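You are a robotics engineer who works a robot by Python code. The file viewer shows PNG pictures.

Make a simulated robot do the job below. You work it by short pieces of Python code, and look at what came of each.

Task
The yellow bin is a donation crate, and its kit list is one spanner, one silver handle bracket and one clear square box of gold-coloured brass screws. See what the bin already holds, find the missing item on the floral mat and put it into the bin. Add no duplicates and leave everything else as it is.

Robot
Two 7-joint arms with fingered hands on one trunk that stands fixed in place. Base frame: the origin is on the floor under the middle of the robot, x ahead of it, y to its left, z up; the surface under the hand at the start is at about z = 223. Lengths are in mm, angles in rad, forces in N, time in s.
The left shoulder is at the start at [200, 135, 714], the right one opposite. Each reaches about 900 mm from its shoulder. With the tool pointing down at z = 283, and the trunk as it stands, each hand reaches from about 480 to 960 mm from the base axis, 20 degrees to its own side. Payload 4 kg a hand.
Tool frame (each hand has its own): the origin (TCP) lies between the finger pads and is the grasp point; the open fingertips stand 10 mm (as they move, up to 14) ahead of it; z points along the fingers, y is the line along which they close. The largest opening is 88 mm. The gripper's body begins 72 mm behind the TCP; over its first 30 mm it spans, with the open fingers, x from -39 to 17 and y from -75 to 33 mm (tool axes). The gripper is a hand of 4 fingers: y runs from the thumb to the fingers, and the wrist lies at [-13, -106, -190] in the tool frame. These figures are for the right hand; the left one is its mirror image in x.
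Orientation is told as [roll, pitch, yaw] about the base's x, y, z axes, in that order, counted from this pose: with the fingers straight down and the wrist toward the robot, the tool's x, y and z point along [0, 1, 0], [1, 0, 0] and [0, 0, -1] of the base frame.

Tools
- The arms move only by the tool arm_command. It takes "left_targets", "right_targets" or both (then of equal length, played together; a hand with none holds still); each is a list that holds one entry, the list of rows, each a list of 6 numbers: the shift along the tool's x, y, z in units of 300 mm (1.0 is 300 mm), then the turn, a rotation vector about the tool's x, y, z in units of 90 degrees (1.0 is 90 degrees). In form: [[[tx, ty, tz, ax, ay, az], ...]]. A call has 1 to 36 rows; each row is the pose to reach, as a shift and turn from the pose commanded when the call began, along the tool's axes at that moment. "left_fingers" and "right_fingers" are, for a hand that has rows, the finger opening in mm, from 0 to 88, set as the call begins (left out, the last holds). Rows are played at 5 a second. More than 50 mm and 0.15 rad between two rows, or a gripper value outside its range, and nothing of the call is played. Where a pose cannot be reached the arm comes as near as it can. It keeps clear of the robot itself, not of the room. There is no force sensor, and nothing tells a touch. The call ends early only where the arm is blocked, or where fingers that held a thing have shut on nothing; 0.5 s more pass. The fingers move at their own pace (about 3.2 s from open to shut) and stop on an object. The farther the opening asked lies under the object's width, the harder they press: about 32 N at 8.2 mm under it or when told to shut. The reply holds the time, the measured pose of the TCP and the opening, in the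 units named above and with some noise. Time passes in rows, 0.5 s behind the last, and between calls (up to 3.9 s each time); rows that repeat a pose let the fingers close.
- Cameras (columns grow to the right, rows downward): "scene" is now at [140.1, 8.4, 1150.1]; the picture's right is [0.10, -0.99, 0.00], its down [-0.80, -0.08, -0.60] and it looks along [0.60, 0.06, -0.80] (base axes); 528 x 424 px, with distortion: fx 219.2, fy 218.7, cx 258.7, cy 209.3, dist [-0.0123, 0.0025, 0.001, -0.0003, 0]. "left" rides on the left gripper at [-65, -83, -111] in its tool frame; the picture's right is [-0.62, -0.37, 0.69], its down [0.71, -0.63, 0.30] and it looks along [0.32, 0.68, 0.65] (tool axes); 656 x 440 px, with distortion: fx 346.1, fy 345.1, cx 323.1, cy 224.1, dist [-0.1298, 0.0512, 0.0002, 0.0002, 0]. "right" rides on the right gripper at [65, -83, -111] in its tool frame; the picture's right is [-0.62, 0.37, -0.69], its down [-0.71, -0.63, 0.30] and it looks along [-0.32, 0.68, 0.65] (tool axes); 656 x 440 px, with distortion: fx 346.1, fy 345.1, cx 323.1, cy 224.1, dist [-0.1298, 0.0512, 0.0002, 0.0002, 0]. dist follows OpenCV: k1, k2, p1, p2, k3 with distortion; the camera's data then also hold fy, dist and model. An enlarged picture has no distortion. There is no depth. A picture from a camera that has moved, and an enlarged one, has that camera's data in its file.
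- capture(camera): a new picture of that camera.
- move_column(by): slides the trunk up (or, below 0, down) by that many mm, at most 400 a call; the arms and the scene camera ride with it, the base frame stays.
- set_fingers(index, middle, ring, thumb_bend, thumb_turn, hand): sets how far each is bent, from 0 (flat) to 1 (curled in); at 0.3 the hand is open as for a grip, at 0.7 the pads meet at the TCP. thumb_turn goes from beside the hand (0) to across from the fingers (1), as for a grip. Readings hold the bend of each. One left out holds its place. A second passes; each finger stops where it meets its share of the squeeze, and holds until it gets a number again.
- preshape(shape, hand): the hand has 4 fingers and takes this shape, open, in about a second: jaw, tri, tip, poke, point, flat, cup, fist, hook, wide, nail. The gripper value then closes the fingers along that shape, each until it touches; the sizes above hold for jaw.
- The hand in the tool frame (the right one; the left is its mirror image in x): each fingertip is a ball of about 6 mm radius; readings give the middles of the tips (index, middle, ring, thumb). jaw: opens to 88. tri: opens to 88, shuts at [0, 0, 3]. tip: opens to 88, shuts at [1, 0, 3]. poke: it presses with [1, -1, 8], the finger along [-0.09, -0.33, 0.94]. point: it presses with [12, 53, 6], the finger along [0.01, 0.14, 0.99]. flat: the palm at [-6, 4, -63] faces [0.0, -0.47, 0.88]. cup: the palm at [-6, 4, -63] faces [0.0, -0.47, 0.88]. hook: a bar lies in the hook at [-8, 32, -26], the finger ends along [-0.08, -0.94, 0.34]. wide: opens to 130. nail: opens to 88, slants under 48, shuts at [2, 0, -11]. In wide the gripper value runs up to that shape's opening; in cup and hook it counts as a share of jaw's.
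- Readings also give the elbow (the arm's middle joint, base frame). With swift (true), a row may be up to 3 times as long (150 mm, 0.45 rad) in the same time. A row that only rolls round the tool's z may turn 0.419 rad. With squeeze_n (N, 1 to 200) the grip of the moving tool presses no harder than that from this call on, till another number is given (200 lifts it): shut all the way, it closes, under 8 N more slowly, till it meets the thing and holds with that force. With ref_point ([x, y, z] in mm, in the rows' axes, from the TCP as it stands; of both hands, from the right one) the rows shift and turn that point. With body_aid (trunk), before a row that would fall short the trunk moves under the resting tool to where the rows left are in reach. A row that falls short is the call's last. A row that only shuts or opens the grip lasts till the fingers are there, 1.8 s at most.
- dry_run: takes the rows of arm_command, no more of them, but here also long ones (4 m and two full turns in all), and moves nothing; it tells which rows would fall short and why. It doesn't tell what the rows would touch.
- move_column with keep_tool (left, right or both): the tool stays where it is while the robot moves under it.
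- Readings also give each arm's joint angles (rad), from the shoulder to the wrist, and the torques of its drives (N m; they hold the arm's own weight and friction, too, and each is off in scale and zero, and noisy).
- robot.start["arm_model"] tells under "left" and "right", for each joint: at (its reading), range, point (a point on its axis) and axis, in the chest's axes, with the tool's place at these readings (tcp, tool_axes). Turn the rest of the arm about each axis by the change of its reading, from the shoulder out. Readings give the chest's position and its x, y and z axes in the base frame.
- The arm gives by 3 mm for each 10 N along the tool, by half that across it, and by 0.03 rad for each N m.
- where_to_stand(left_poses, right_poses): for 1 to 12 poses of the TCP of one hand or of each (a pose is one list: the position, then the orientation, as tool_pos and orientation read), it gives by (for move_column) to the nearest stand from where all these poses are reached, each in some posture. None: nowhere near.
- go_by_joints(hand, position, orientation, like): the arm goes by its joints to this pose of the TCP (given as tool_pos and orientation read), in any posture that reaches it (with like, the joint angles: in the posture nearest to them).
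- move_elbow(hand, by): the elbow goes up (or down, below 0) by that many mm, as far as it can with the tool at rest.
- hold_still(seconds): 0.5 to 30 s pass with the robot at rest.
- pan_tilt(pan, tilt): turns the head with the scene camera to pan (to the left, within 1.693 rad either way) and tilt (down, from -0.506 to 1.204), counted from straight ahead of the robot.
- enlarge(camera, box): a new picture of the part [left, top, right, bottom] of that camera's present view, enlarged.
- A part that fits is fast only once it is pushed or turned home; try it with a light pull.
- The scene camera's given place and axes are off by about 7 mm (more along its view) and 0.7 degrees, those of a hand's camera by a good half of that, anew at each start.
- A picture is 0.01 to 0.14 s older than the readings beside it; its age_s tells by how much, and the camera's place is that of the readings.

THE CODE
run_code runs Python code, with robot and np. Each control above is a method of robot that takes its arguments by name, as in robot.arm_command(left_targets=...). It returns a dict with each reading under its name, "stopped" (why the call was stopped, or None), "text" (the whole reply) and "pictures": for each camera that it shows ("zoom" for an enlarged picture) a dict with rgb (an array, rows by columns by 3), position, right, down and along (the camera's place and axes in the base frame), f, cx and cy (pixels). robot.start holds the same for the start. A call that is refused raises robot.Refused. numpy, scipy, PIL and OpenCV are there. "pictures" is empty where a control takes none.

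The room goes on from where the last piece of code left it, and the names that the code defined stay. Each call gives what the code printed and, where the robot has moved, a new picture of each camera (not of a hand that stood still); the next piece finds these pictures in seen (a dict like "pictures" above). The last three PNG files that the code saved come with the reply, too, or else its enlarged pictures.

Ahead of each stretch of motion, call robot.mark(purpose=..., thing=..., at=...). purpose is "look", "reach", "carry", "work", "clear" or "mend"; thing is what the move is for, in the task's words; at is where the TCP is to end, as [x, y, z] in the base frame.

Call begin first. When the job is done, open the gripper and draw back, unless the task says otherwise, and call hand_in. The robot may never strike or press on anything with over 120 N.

Request:
begin()

```text
The code runs in /workdir/runs/start0.
time: 0.0
left_tool_pos: [556.3, 258.8, 558.2]
left_orientation: [0.0, 0.002, 0.0]
left_grip_width: 87.7
left_shape: jaw
left_bend: [0.3, 0.3, 0.3, 0.3, 0.97]
left_fingertips: [[-4.4, 48.9, 1.6], [8.9, 48.8, 2.6], [23.1, 50.5, 0.2], [0.3, -50.0, 0.8]]
left_joint angles: [0.255, 0.346, -0.271, 2.503, 2.208, 0.471, -2.63]
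left_joint torques: [0.19, -9.57, 0.24, -3.19, 0.13, 0.47, -0.05]
left_elbow: [348.6, 183.7, 1039.7]
right_tool_pos: [608.7, -191.1, 561.7]
right_orientation: [-0.001, 0.001, -0.001]
right_grip_width: 87.6
right_shape: jaw
right_bend: [0.3, 0.3, 0.3, 0.3, 0.97]
right_fingertips: [[4.5, 48.9, 1.9], [-8.9, 50.3, 3.1], [-23.2, 51.0, 0.1], [0.9, -50.2, 1.1]]
right_joint angles: [-0.246, 0.408, -0.531, 2.419, 2.307, 0.424, -2.428]
right_joint torques: [-0.62, -10.96, -1.95, -2.28, 0.24, 0.43, -0.06]
right_elbow: [372.6, -110.5, 1030.6]
trunk travel left (down, up): [-169.0, 601.0]
chest position: [202.2, 1.3, 714.5]
chest axes: [[1.0, 0.0, -0.0014], [0.0, 1.0, -0.0001], [0.0014, 0.0001, 1.0]]
head pan, tilt: [0.105, 0.925]
at 0 s; pictures: scene, right, left
```

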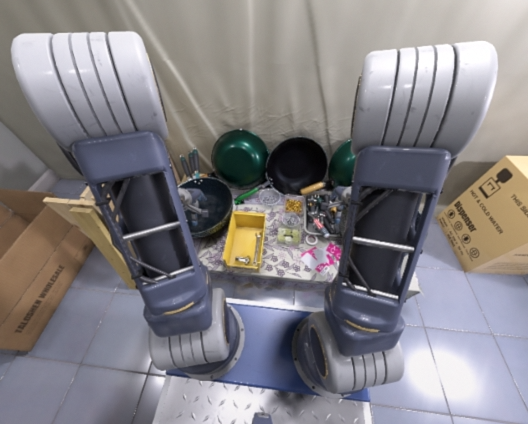

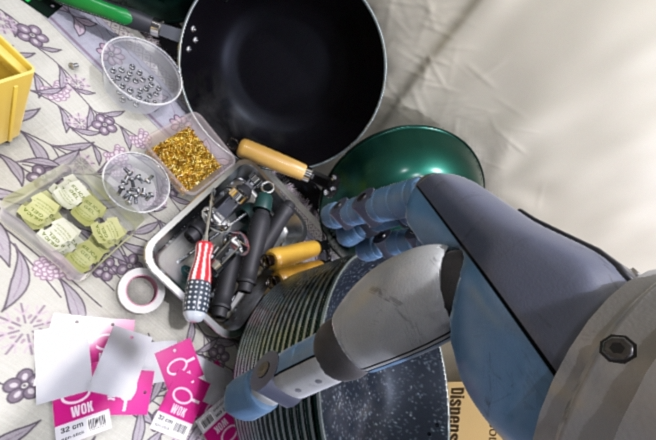

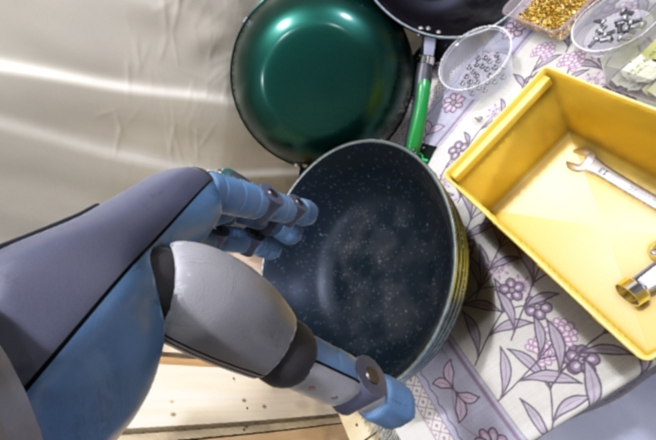

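```python
from PIL import Image
import json
print(robot.start.keys())
for k,v in robot.start['pictures'].items():
    print(k,{a:(b if a!='rgb' else b.shape) for a,b in v.items()})
z1=robot.enlarge(camera='scene',box=[205,170,355,290])
z2=robot.enlarge(camera='scene',box=[210,200,290,275])
z3=robot.enlarge(camera='right',box=[100,80,270,230])
for z in (z1,z2,z3):
    print({a:(b if a!='rgb' else b.shape) for a,b in z['pictures']['zoom'].items()})
```

```text
dict_keys(['stopped', 'text', 'time', 'left_tool_pos', 'left_orientation', 'left_grip_width', 'left_shape', 'left_bend', 'left_fingertips', 'left_joint angles', 'left_joint torques', 'left_elbow', 'right_tool_pos', 'right_orientation', 'right_grip_width', 'right_shape', 'right_bend', 'right_fingertips', 'right_joint angles', 'right_joint torques', 'right_elbow', 'trunk travel left (down, up)', 'chest position', 'chest axes', 'head pan, tilt', 'pictures', 'arm_model'])
scene {'position': array([ 140.1,    8.4, 1150.1]), 'right': array([ 0.1041, -0.9946,  0.    ]), 'down': array([-0.7954, -0.0832, -0.6004]), 'along': array([ 0.5971,  0.0625, -0.7997]), 'f': 219.2, 'cx': 258.7, 'cy': 209.3, 'fy': 218.7, 'dist': array([-0.0123,  0.0025,  0.001 , -0.0003,  0.    ]), 'model': 'radial', 'age_s': 0.033, 'rgb': (424, 528, 3)}
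right {'position': array([ 525.8, -124.6,  671.9]), 'right': array([ 0.3665, -0.6207,  0.693 ]), 'down': array([-0.6319, -0.7128, -0.3042]), 'along': array([ 0.6829, -0.3265, -0.6535]), 'f': 346.1, 'cx': 323.1, 'cy': 224.1, 'fy': 345.1, 'dist': array([-0.1298,  0.0512,  0.0002,  0.0002,  0.    ]), 'model': 'radial', 'age_s': 0.026, 'rgb': (440, 656, 3)}
left {'position': array([472.3, 192.4, 669.2]), 'right': array([-0.3678, -0.6206, -0.6925]), 'down': array([-0.6318,  0.7132, -0.3036]), 'along': array([ 0.6823,  0.3258, -0.6543]), 'f': 346.1, 'cx': 323.1, 'cy': 224.1, 'fy': 345.1, 'dist': array([-0.1298,  0.0512,  0.0002,  0.0002,  0.    ]), 'model': 'radial', 'age_s': 0.048, 'rgb': (440, 656, 3)}
{'position': array([ 140.1,    8.4, 1150.1]), 'right': array([ 0.1041, -0.9946,  0.    ]), 'down': array([-0.7954, -0.0832, -0.6004]), 'along': array([ 0.5971,  0.0625, -0.7997]), 'f': 769.5, 'cx': 188.6, 'cy': 139.5, 'age_s': 0.033, 'rgb': (425, 528, 3)}
{'position': array([ 140.1,    8.4, 1150.1]), 'right': array([ 0.1041, -0.9946,  0.    ]), 'down': array([-0.7954, -0.0832, -0.6004]), 'along': array([ 0.5971,  0.0625, -0.7997]), 'f': 1239.4, 'cx': 313.0, 'cy': 52.5, 'age_s': 0.033, 'rgb': (425, 528, 3)}
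{'position': array([ 525.8, -124.6,  671.9]), 'right': array([ 0.3665, -0.6207,  0.693 ]), 'down': array([-0.6319, -0.7128, -0.3042]), 'along': array([ 0.6829, -0.3265, -0.6535]), 'f': 955.3, 'cx': 730.7, 'cy': 426.5, 'age_s': 0.026, 'rgb': (444, 656, 3)}
at 0 s; pictures: 002_zoom.png, 003_zoom.png, 004_zoom.png
```

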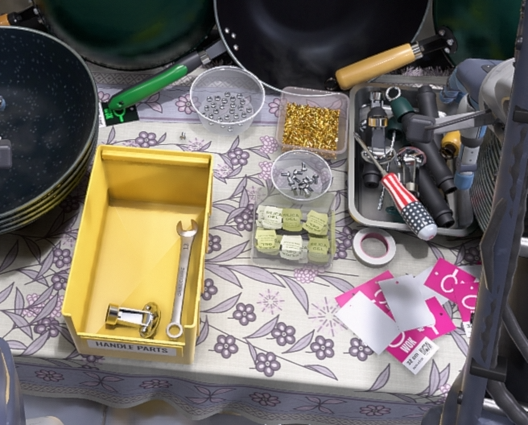

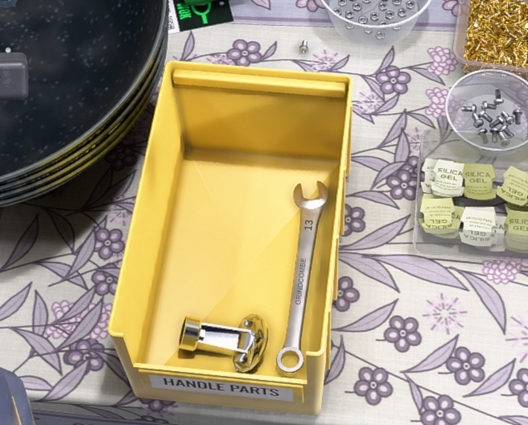

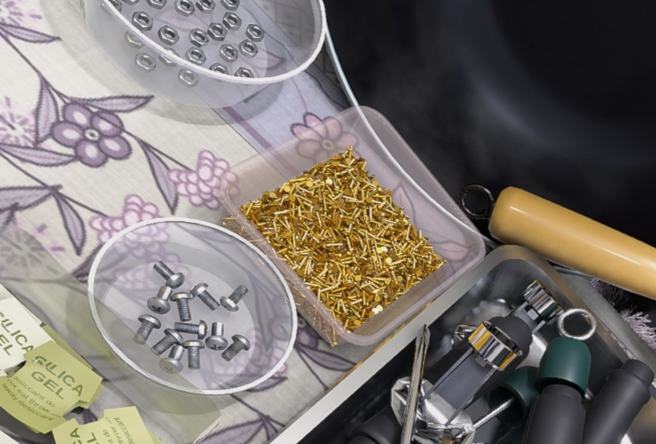

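```python
zs=robot.enlarge(camera='scene',box=[268,180,328,228])['pictures']['zoom']
zr=robot.enlarge(camera='right',box=[125,105,255,205])['pictures']['zoom']
zl=robot.enlarge(camera='left',box=[490,0,656,110])['pictures']['zoom']
for n,z in (('zs',zs),('zr',zr),('zl',zl)):
    print({a:(b if a!='rgb' else b.shape) for a,b in z.items()})
    im=Image.fromarray(z['rgb']); im=im.resize((im.width*2,im.height*2),Image.LANCZOS); im.save(n+'.png')
```

```text
{'position': array([ 140.1,    8.4, 1150.1]), 'right': array([ 0.1041, -0.9946,  0.    ]), 'down': array([-0.7954, -0.0832, -0.6004]), 'along': array([ 0.5971,  0.0625, -0.7997]), 'f': 1924.1, 'cx': -81.9, 'cy': 259.6, 'age_s': 0.033, 'rgb': (425, 528, 3)}
{'position': array([ 525.8, -124.6,  671.9]), 'right': array([ 0.3665, -0.6207,  0.693 ]), 'down': array([-0.6319, -0.7128, -0.3042]), 'along': array([ 0.6829, -0.3265, -0.6535]), 'f': 1436.9, 'cx': 903.8, 'cy': 523.5, 'age_s': 0.026, 'rgb': (444, 656, 3)}
{'position': array([472.3, 192.4, 669.2]), 'right': array([-0.3678, -0.6206, -0.6925]), 'down': array([-0.6318,  0.7132, -0.3036]), 'along': array([ 0.6823,  0.3258, -0.6543]), 'f': 1204.3, 'cx': -605.5, 'cy': 855.1, 'age_s': 0.048, 'rgb': (444, 656, 3)}
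at 0 s; pictures: zs.png, zr.png, zl.png
```

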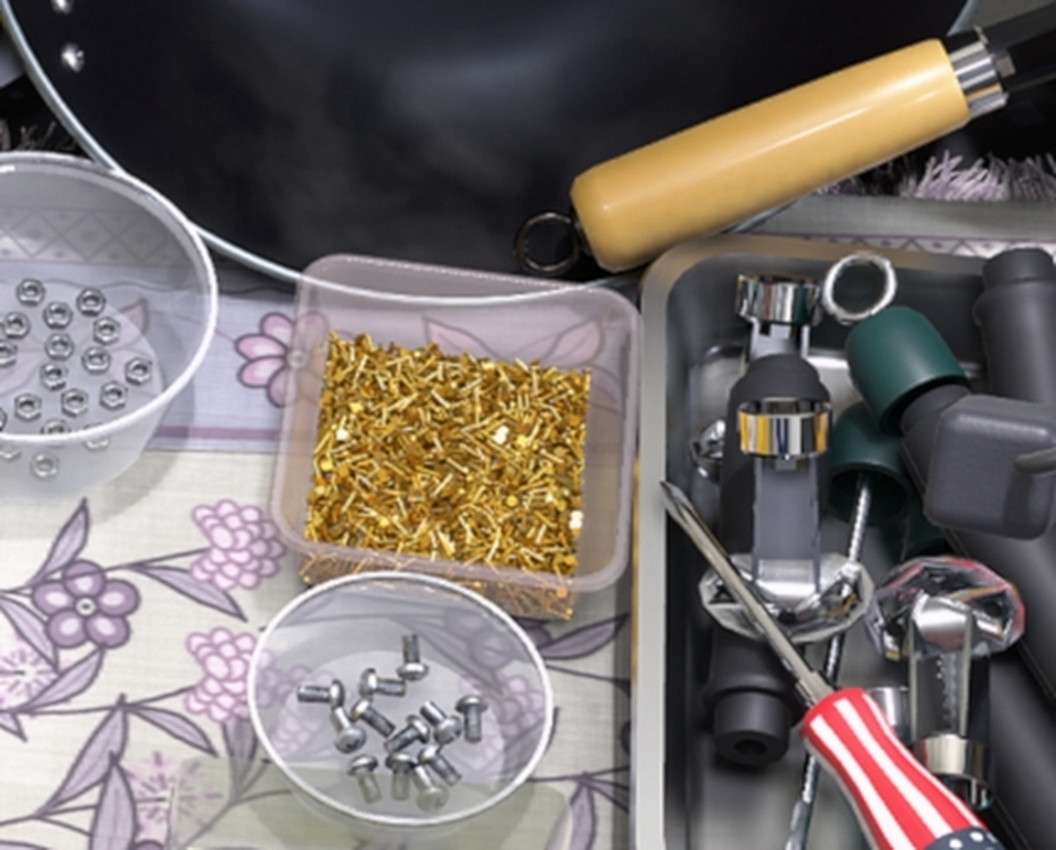

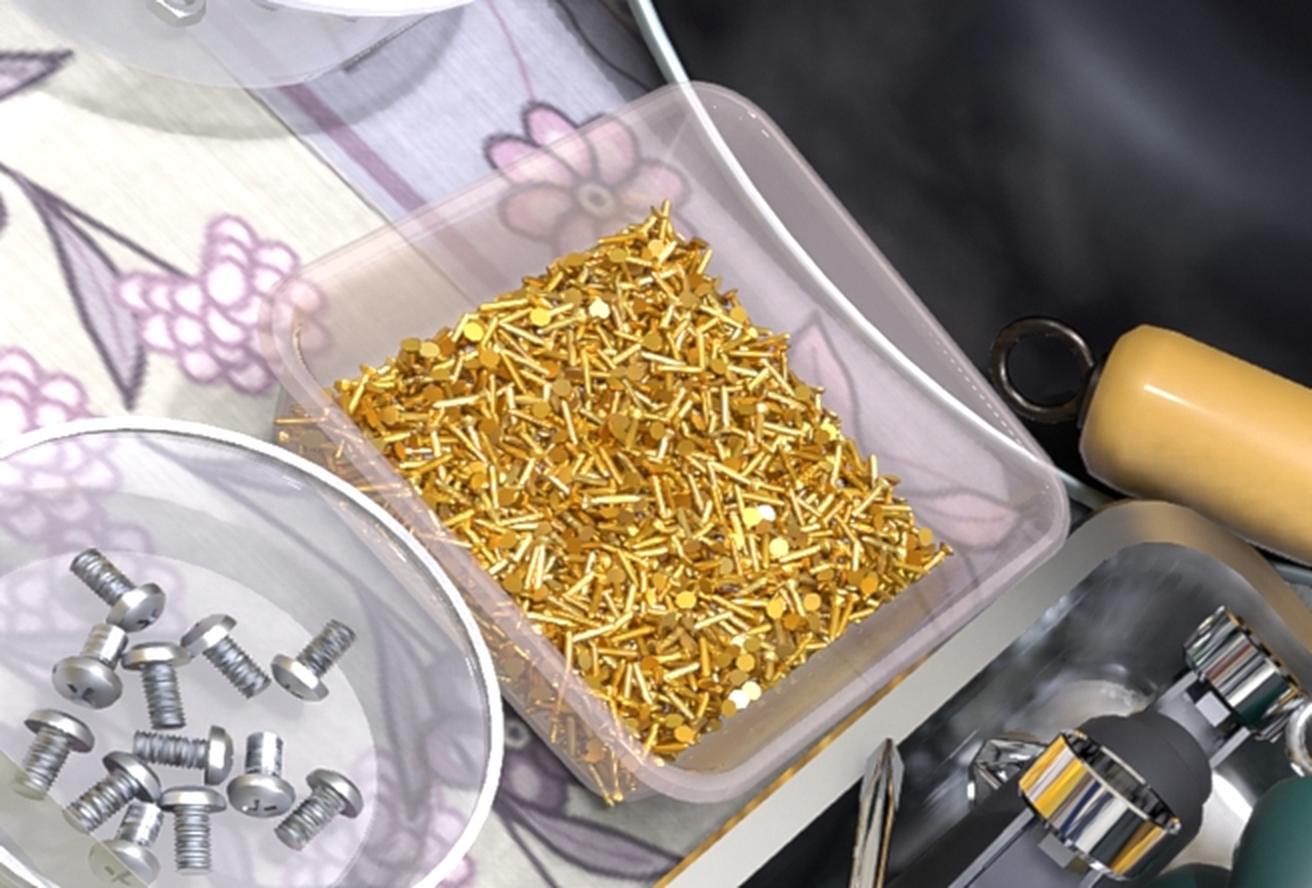

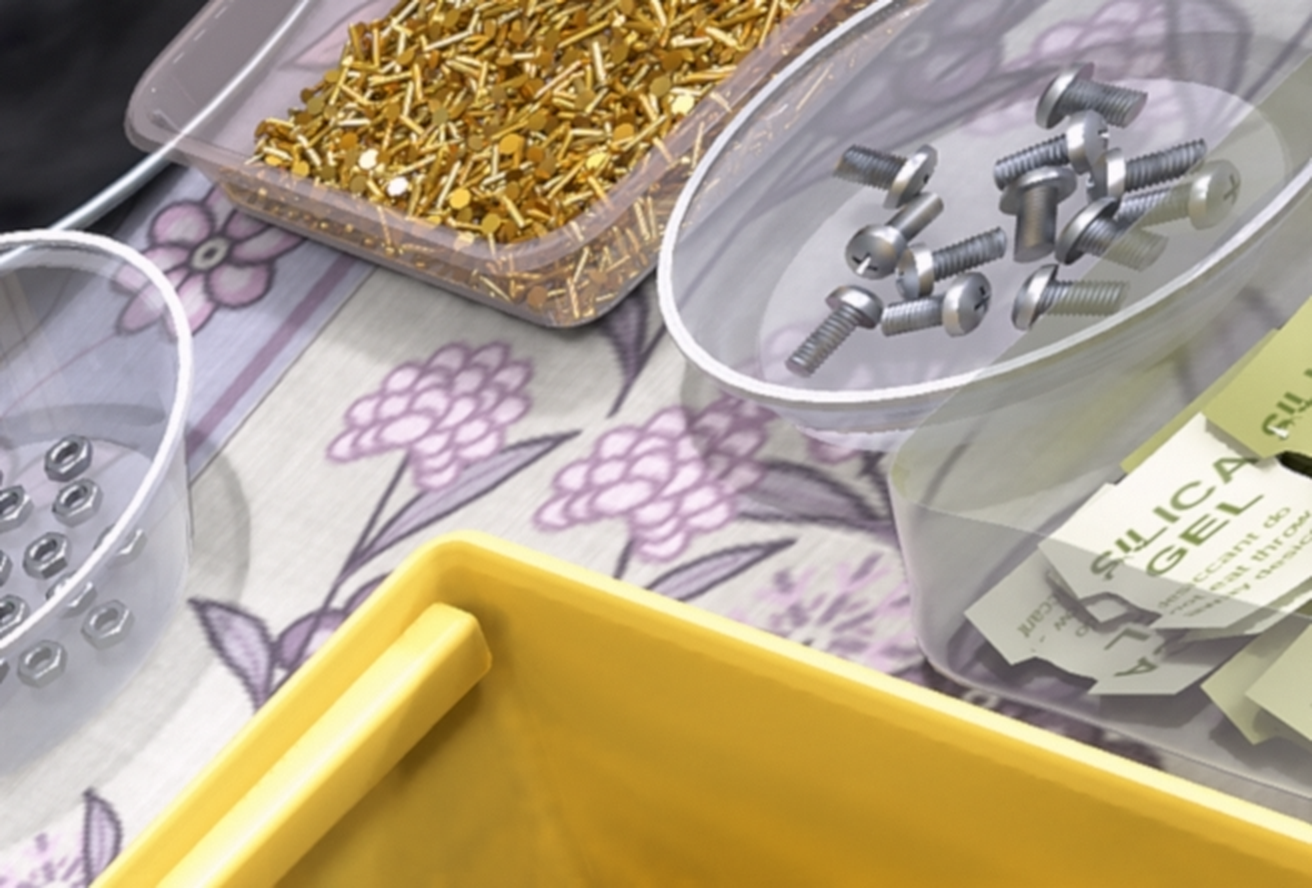

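```python
import cv2
def ray(c,u,v,s=1):
    u=(u+0.5)/s-0.5; v=(v+0.5)/s-0.5
    if 'dist' in c:
        K=np.array([[c['f'],0,c['cx']],[0,c['fy'],c['cy']],[0,0,1]])
        x,y=cv2.undistortPoints(np.array([[[u,v]]],float),K,np.array(c['dist']))[0,0]
    else:
        x=(u-c['cx'])/c['f']; y=(v-c['cy'])/c['f']
    d=np.array(c['along'])+x*np.array(c['right'])+y*np.array(c['down'])
    return np.array(c['position'],float), d/np.linalg.norm(d)
def onz(r,z):
    o,d=r; return o+d*(z-o[2])/d[2]
def tri(*rs):
    A=np.zeros((3,3));b=np.zeros(3)
    for o,d in rs:
        M=np.eye(3)-np.outer(d,d);A+=M;b+=M@o
    p=np.linalg.solve(A,b)
    return p.round(1),[round(float(np.linalg.norm(np.cross(p-o,d))),1) for o,d in rs]
def proj(c,P,s=1):
    P=np.atleast_2d(P)-c['position']
    x=P@c['right']/(P@c['along']);y=P@c['down']/(P@c['along'])
    if 'dist' in c:
        k1,k2,p1,p2,k3=c['dist'];r2=x*x+y*y;k=1+k1*r2+k2*r2*r2
        x,y=x*k+2*p1*x*y+p2*(r2+2*x*x),y*k+p1*(r2+2*y*y)+2*p2*x*y
    return (np.stack([c['f']*x+c['cx'],c.get('fy',c['f'])*y+c['cy']],1)+0.5)*s-0.5
np.set_printoptions(suppress=True,precision=3)
print('flower',tri(ray(zs,297,357,2),ray(zr,595,199,2),ray(zl,209,254,2)))
print('flower rl',tri(ray(zr,595,199,2),ray(zl,209,254,2)))
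print('flower rs',tri(ray(zr,595,199,2),ray(zs,297,357,2)))
for n,a,b in [('BL',(312,250),(710,65)),('BR',(645,290),(1090,515)),('FR',(622,596),(680,830)),('FL',(268,545),(240,290)),('h1',(500,437),(755,517)),('h2',(576,520),(741,697)),('ring',(548,243),(1043,370)),('sdtip',(664,484),(888,742))]:
    print(n,tri(ray(zs,*a,2),ray(zr,*b,2)))
print('BL rl',tri(ray(zr,710,65,2),ray(zl,105,130,2)))
print('FL rl',tri(ray(zr,240,290,2),ray(zl,535,280,2)))
print('screw rl',tri(ray(zr,260,795,2),ray(zl,1060,95,2)))
```

```text
flower (array([906.9, -50.4, 220.3]), [6.2, 4.4, 1.9])
flower rl (array([903. , -47.6, 221.4]), [0.9, 0.9])
flower rs (array([880.7, -52.8, 252.6]), [3.8, 3.8])
BL (array([888.5, -52.4, 290.4]), [5.3, 5.3])
BR (array([ 863.1, -144.5,  313.1]), [5.6, 5.6])
FR (array([ 748.5, -135.4,  330. ]), [0.4, 0.4])
FL (array([785.7, -44.5, 290.7]), [0.2, 0.2])
h1 (array([ 831.7, -109.5,  284.9]), [2.8, 2.8])
h2 (array([ 790. , -127.9,  304.9]), [1.8, 1.8])
ring (array([ 909.9, -122.6,  278.1]), [5.1, 5.1])
sdtip (array([ 772.9, -144.4,  345.5]), [1.8, 1.8])
BL rl (array([914.4, -45.6, 256.6]), [1.1, 1.1])
FL rl (array([806.3, -38. , 258.9]), [1.1, 1.1])
screw rl (array([763. , -93.5, 240.8]), [3.5, 3.5])
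at 0 s; pictures: none, as the robot has not moved
```

```python
ws=robot.enlarge(camera='scene',box=[240,175,340,255])['pictures']['zoom']
wr=robot.enlarge(camera='right',box=[0,20,330,260])['pictures']['zoom']
wl=robot.enlarge(camera='left',box=[400,0,656,175])['pictures']['zoom']
for n,z in (('ws',ws),('wr',wr),('wl',wl)):
    im=Image.fromarray(z['rgb']); im=im.resize((im.width*2,im.height*2),Image.LANCZOS); im.save(n+'.png')
```

```text
at 0 s; pictures: ws.png, wr.png, wl.png
```

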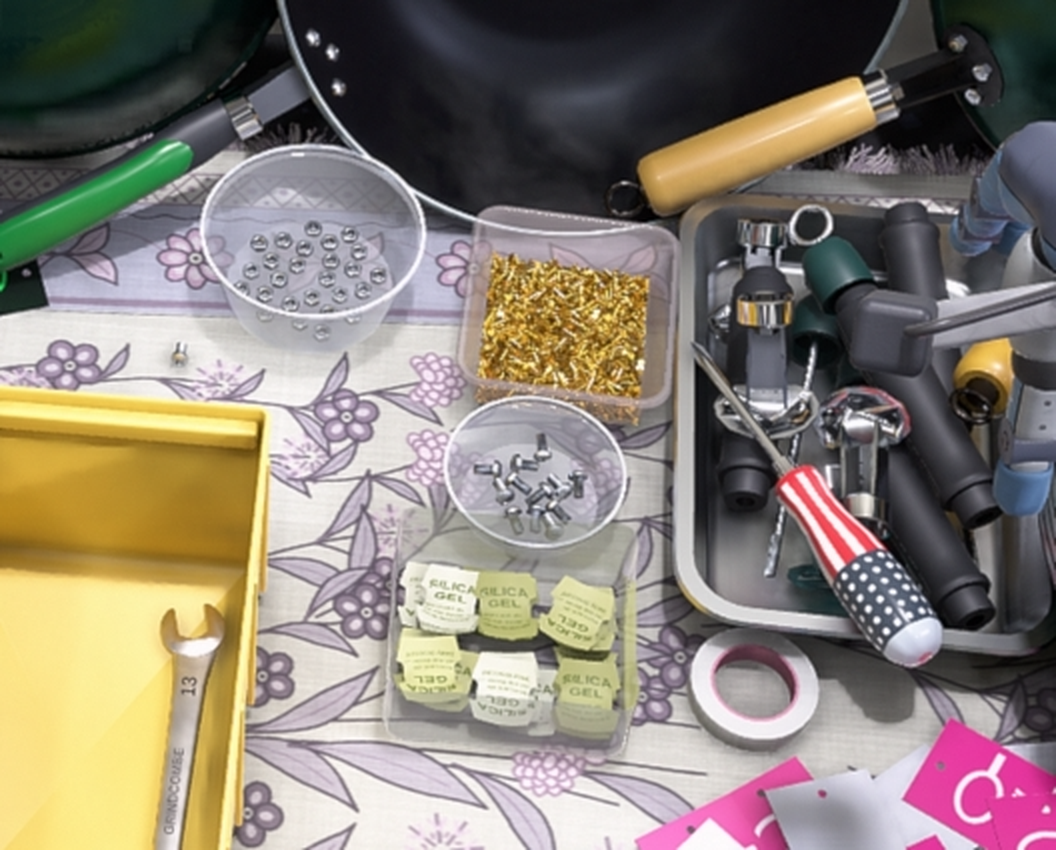

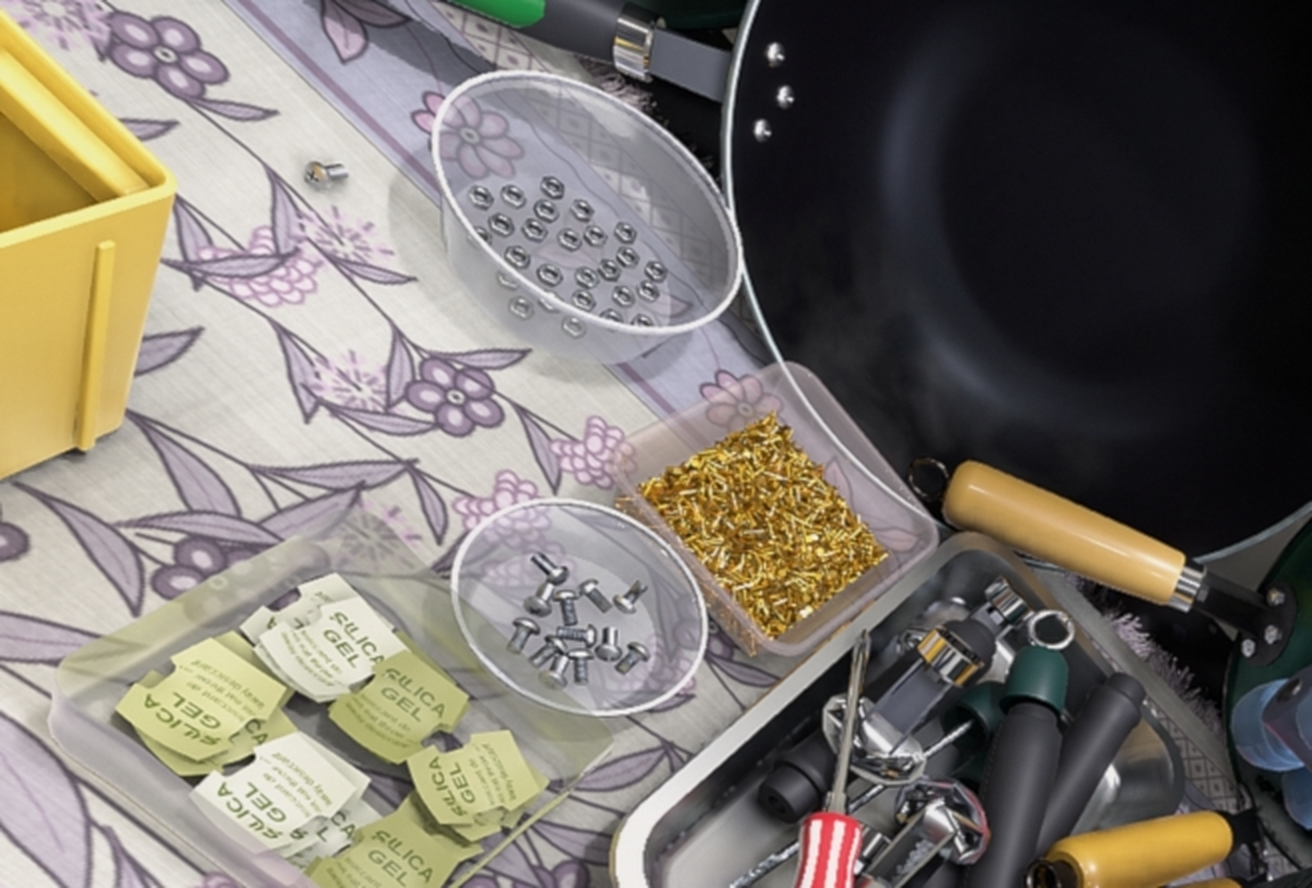

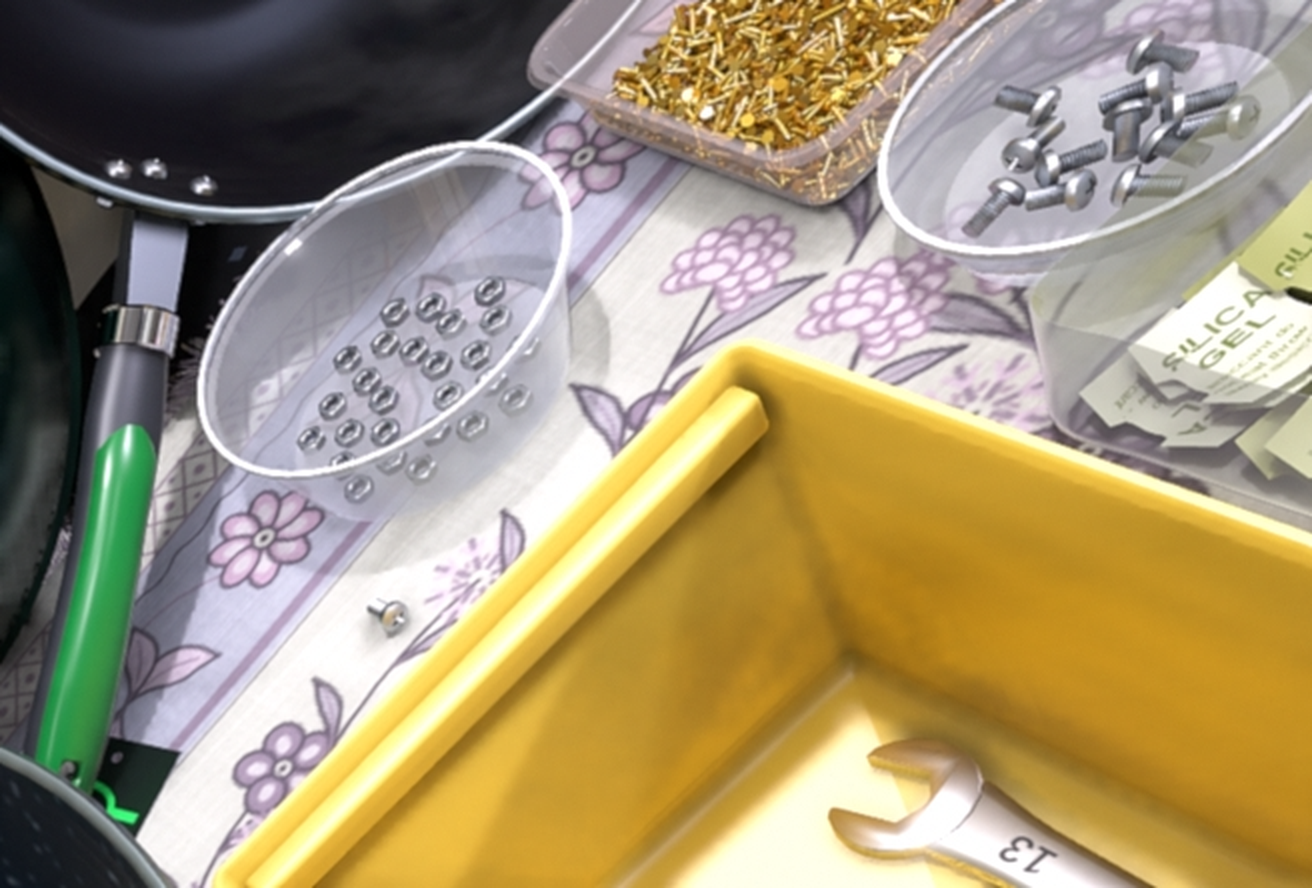

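```python
from scipy.optimize import least_squares
from scipy.spatial.transform import Rotation as Rot
S0=robot.start['pictures']
s1=z1['pictures']['zoom']; s2=z2['pictures']['zoom']
cams={'zs':(zs,0,2),'ws':(ws,0,2),'zr':(zr,1,2),'wr':(wr,1,2),'zl':(zl,2,2),'wl':(wl,2,2),'s1':(s1,0,1),'s2':(s2,0,1),'R':(S0['right'],1,1),'L':(S0['left'],2,1)}
feats={
'F1':(1,{'zs':(297,357),'zr':(595,199),'zl':(209,254)}),
'F2':(1,{'ws':(194,259),'wr':(471,137),'wl':(265,538)}),
'F3':(1,{'ws':(71,364),'wr':(166,54),'wl':(283,768)}),
'F4':(1,{'ws':(346,417),'wr':(456,396)}),
'F5':(1,{'s1':(360,349),'R':(22,386)}),
'F6':(1,{'s1':(327,317),'R':(25,329)}),
'scr':(0,{'ws':(179,357),'wr':(317,174),'wl':(394,617)}),
'r1':(0,{'ws':(313,38),'wr':(776,53),'wl':(118,169)}),
'r2':(0,{'ws':(332,52),'wr':(785,96),'wl':(153,168)}),
'r3':(0,{'ws':(338,87),'wr':(764,130),'wl':(203,185)}),
'binBR':(0,{'ws':(267,410),'wr':(173,180),'wl':(738,343)}),
'stip':(0,{'zs':(410,636),'zr':(342,629),'zl':(842,158)}),
'ring':(0,{'zs':(548,243),'zr':(1043,370)}),
'sdtip':(0,{'zs':(664,484),'zr':(888,742)}),
'ring2':(0,{'zs':(858,287),'wr':(1050,630)}),
'sp1':(0,{'ws':(170,610),'wl':(830,812)}),
'sp2':(0,{'ws':(207,604),'wl':(868,755)}),
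'h1':(0,{'zs':(500,437),'zr':(755,517)}),
'h2':(0,{'zs':(576,520),'zr':(741,697)}),
}
def adj(c,p):
    R=Rot.from_rotvec(p[3:6]).as_matrix()
    d=dict(c); d['position']=np.array(c['position'])+p[:3]
    for k in('right','down','along'): d[k]=R@np.array(c[k])
    return d
names=list(feats)
X0=np.array([tri(*[ray(cams[k][0],*uv,cams[k][2]) for k,uv in feats[n][1].items()])[0] for n in names])
def res(p):
    C=p[:18].reshape(3,6); z0=p[18]; X=p[19:].reshape(-1,3); r=[]
    for i,n in enumerate(names):
        for k,uv in feats[n][1].items():
            c,ci,s=cams[k]
            r+=list((proj(adj(c,C[ci]),X[i],s)[0]-uv)/(2.0 if s==2 else 1.0))
        if feats[n][0]: r.append((X[i,2]-z0)/0.3)
    r.append((z0-223)/2)
    for ci,(a,b) in enumerate([(5,0.008),(2.5,0.005),(2.5,0.005)]):
        r+=list(C[ci,:3]/a)+list(C[ci,3:]/b)
    return np.array(r)
sol=least_squares(res,np.r_[np.zeros(18),223,X0.ravel()],x_scale='jac')
C=sol.x[:18].reshape(3,6);print(C,sol.x[18],sol.cost)
for n,x in zip(names,sol.x[19:].reshape(-1,3)):print(n,x.round(1))
A={k:adj(c,C[ci]) for k,(c,ci,s) in cams.items()}
def rr(k,u,v): return ray(A[k],u,v,cams[k][2])
print('BL',tri(rr('zs',312,250),rr('zr',710,65),rr('zl',105,130)))
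print('FL',tri(rr('zs',268,545),rr('zr',240,290),rr('zl',535,280)))
print('BR',tri(rr('zs',645,290),rr('zr',1090,515)))
print('FR',tri(rr('zs',622,596),rr('zr',680,830)))
```

```text
[[ 5.444  2.758 -4.89   0.005  0.005  0.002]
 [-2.979 -0.253  4.547  0.001 -0.003  0.003]
 [ 1.618 -0.436 -0.679  0.004 -0.    -0.   ]] 221.30684602918217 10.572337267829283
F1 [904.4 -45.5 221.4]
F2 [896.9  97.2 221.3]
F3 [822.4 152.5 221.3]
F4 [804.7  13.4 221.3]
F5 [ 527.8 -156.4  221.3]
F6 [ 566.6 -117.5  221.3]
scr [827.9  98.5 226.4]
r1 [968.9  45.4 314.9]
r2 [973.5  35.4 300.6]
r3 [960.   30.5 290.3]
binBR [714.5  46.9 347.6]
stip [794.5 -80.3 234. ]
ring [ 939.3 -119.2  244. ]
sdtip [ 832.5 -148.8  265.8]
ring2 [ 909.3 -206.8  269.1]
sp1 [682.1  86.1 230.2]
sp2 [688.   69.9 227.4]
h1 [ 870.8 -106.3  233.2]
h2 [ 837.2 -127.9  238.6]
BL (array([916.7, -44.6, 256.8]), [2.1, 1.4, 0.8])
FL (array([806.5, -36.5, 258.5]), [1.9, 2.5, 0.8])
BR (array([ 904.6, -144.6,  264.6]), [0.9, 0.9])
FR (array([ 793.1, -136.8,  263.3]), [0.1, 0.1])
at 0 s; pictures: none, as the robot has not moved
```

```python
def ortho(c,z,x0,x1,y0,y1,sc=4,grid=20):
    xs=x1-(np.arange(int((x1-x0)*sc))+.5)/sc; ys=y1-(np.arange(int((y1-y0)*sc))+.5)/sc
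    X,Y=np.meshgrid(xs,ys,indexing='ij')
    uv=proj(c,np.stack([X.ravel(),Y.ravel(),np.full(X.size,z)],1)).reshape(X.shape+(2,)).astype(np.float32)
    im=cv2.remap(np.ascontiguousarray(c['rgb']),uv[...,0],uv[...,1],cv2.INTER_CUBIC)
    ov=im.copy()
    for x in np.arange(np.ceil(x0/grid)*grid,x1,grid):
        r=int((x1-x)*sc); cv2.line(ov,(0,r),(im.shape[1],r),(0,255,255),1)
    for y in np.arange(np.ceil(y0/grid)*grid,y1,grid):
        q=int((y1-y)*sc); cv2.line(ov,(q,0),(q,im.shape[0]),(0,255,255),1)
    im=cv2.addWeighted(im,.65,ov,.35,0)
    for x in np.arange(np.ceil(x0/grid)*grid,x1,grid):
        cv2.putText(im,str(int(x)),(2,int((x1-x)*sc)-2),0,.45,(255,0,0),1)
    for y in np.arange(np.ceil(y0/grid)*grid,y1,grid):
        cv2.putText(im,str(int(y)),(int((y1-y)*sc)+2,12),0,.45,(255,0,0),1)
    return im
for k in ('ws','wr','wl'):
    Image.fromarray(ortho(A[k],258,690,990,-210,90,sc=3.4)).save('o_'+k+'.png')
```

```text
at 0 s; pictures: o_ws.png, o_wr.png, o_wl.png
```

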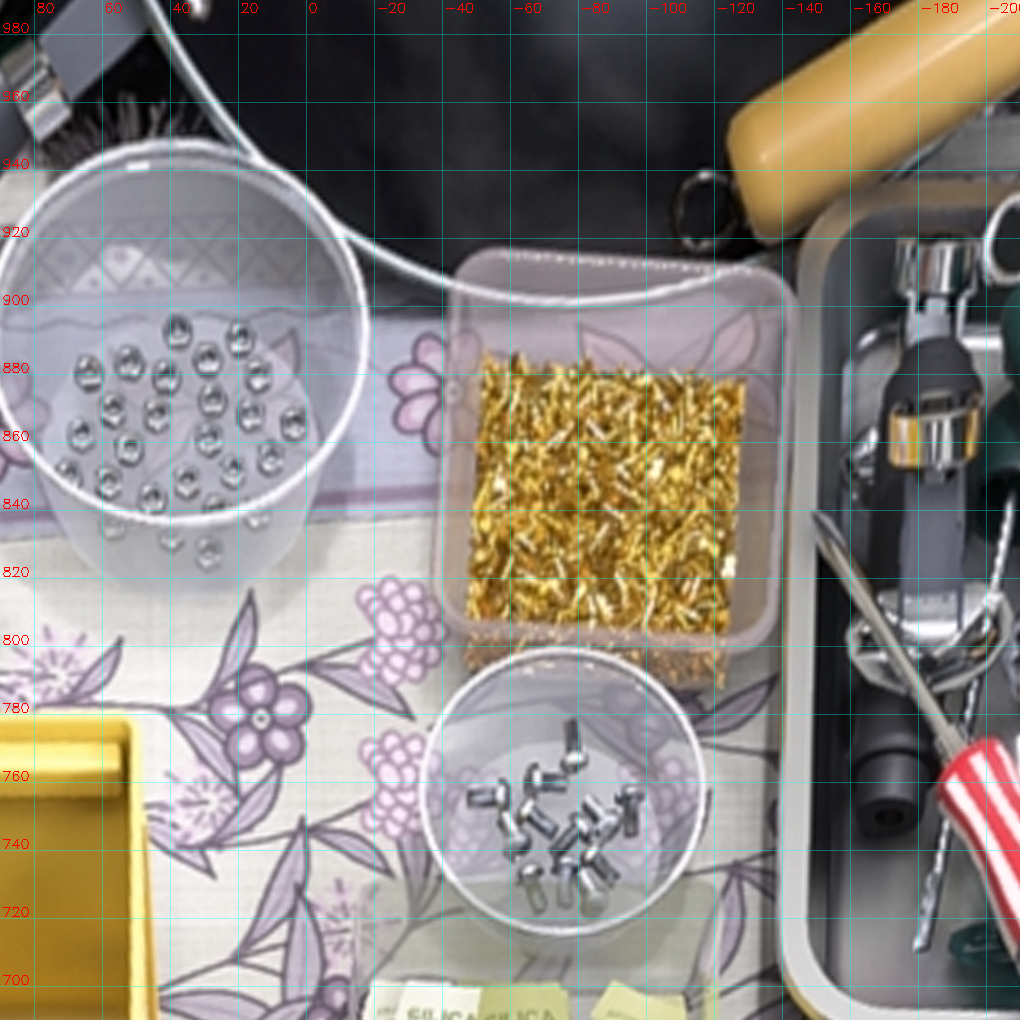

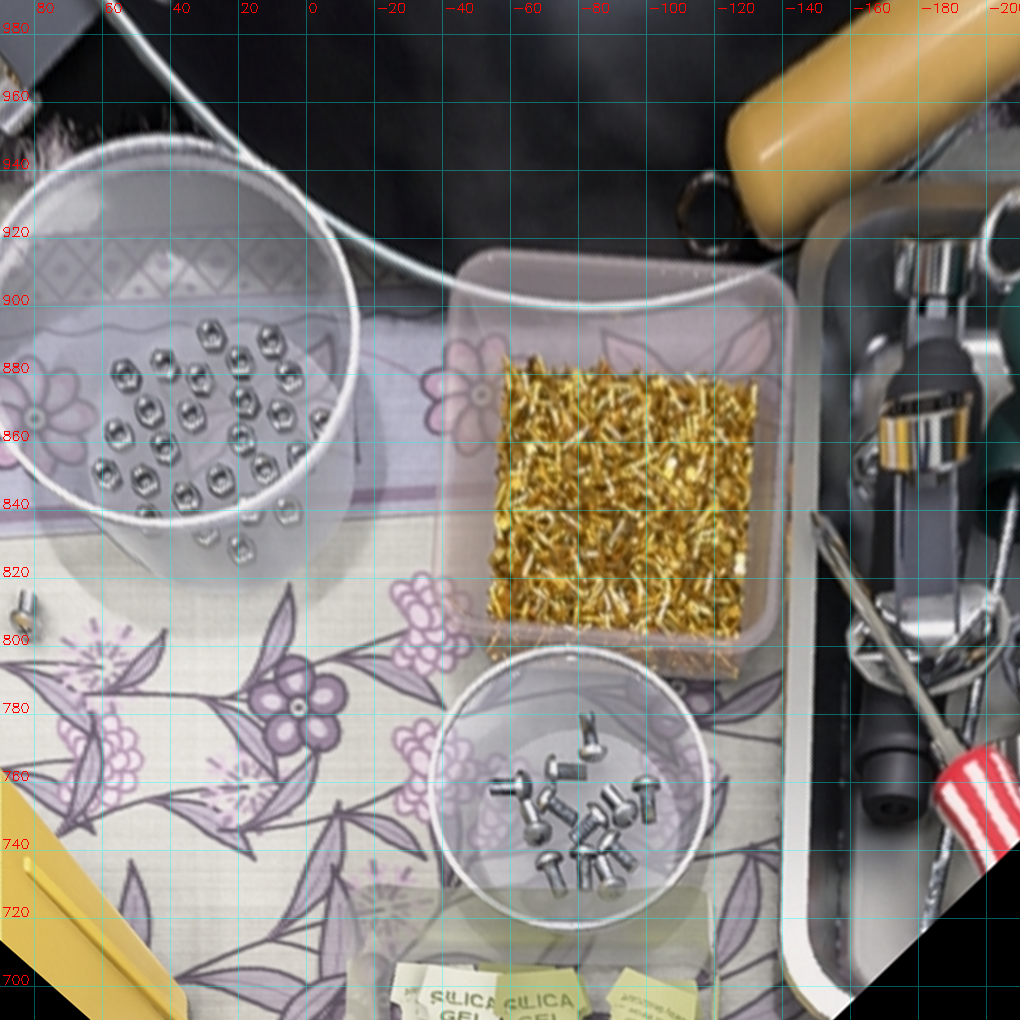

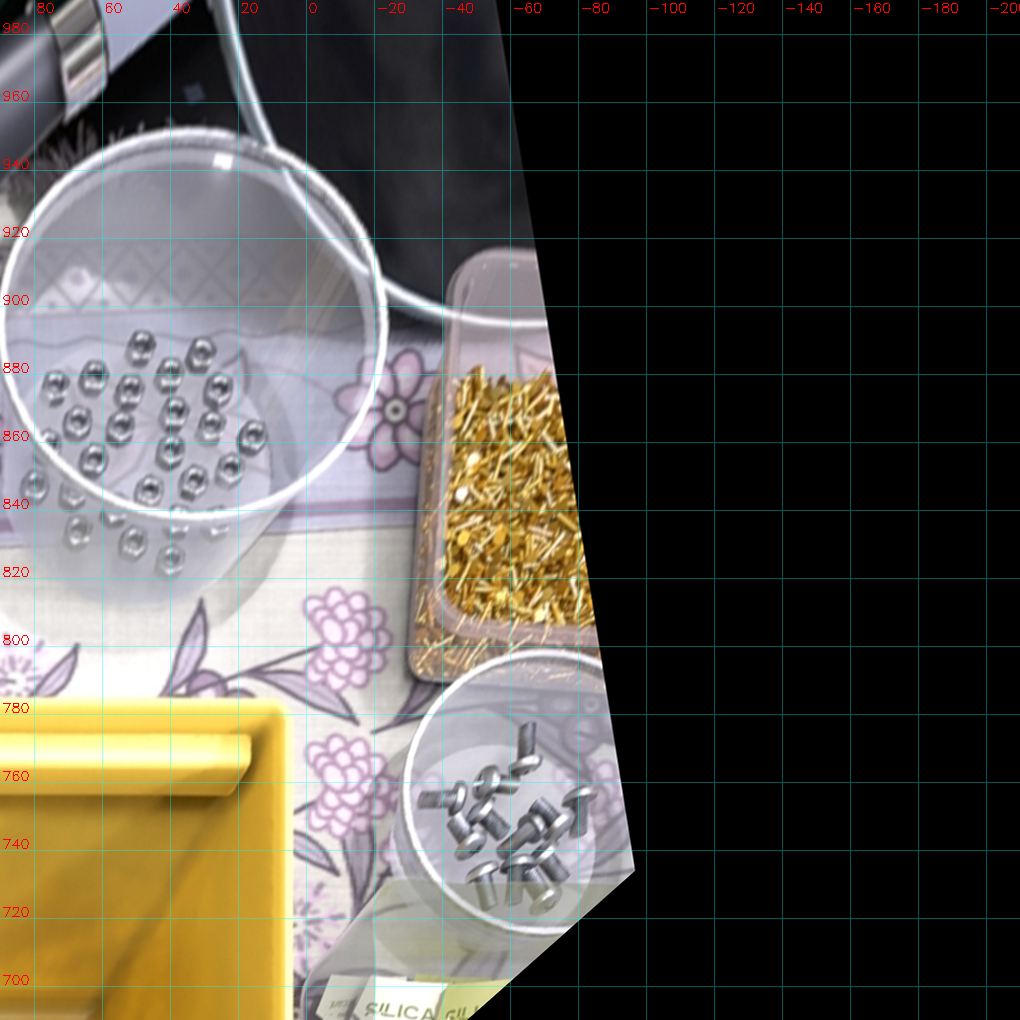

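```python
bs=robot.enlarge(camera='scene',box=[208,204,290,274])['pictures']['zoom']
bl=robot.enlarge(camera='left',box=[430,55,656,375])['pictures']['zoom']
br=robot.enlarge(camera='right',box=[190,90,340,200])['pictures']['zoom']
for n,z,ci in (('bs',bs,0),('bl',bl,2),('br',br,1)):
    cams[n]=(z,ci,2);A[n]=adj(z,C[ci])
    im=Image.fromarray(z['rgb']); im=im.resize((im.width*2,im.height*2),Image.LANCZOS); im.save(n+'.png')
```

```text
at 0 s; pictures: bs.png, bl.png, br.png
```

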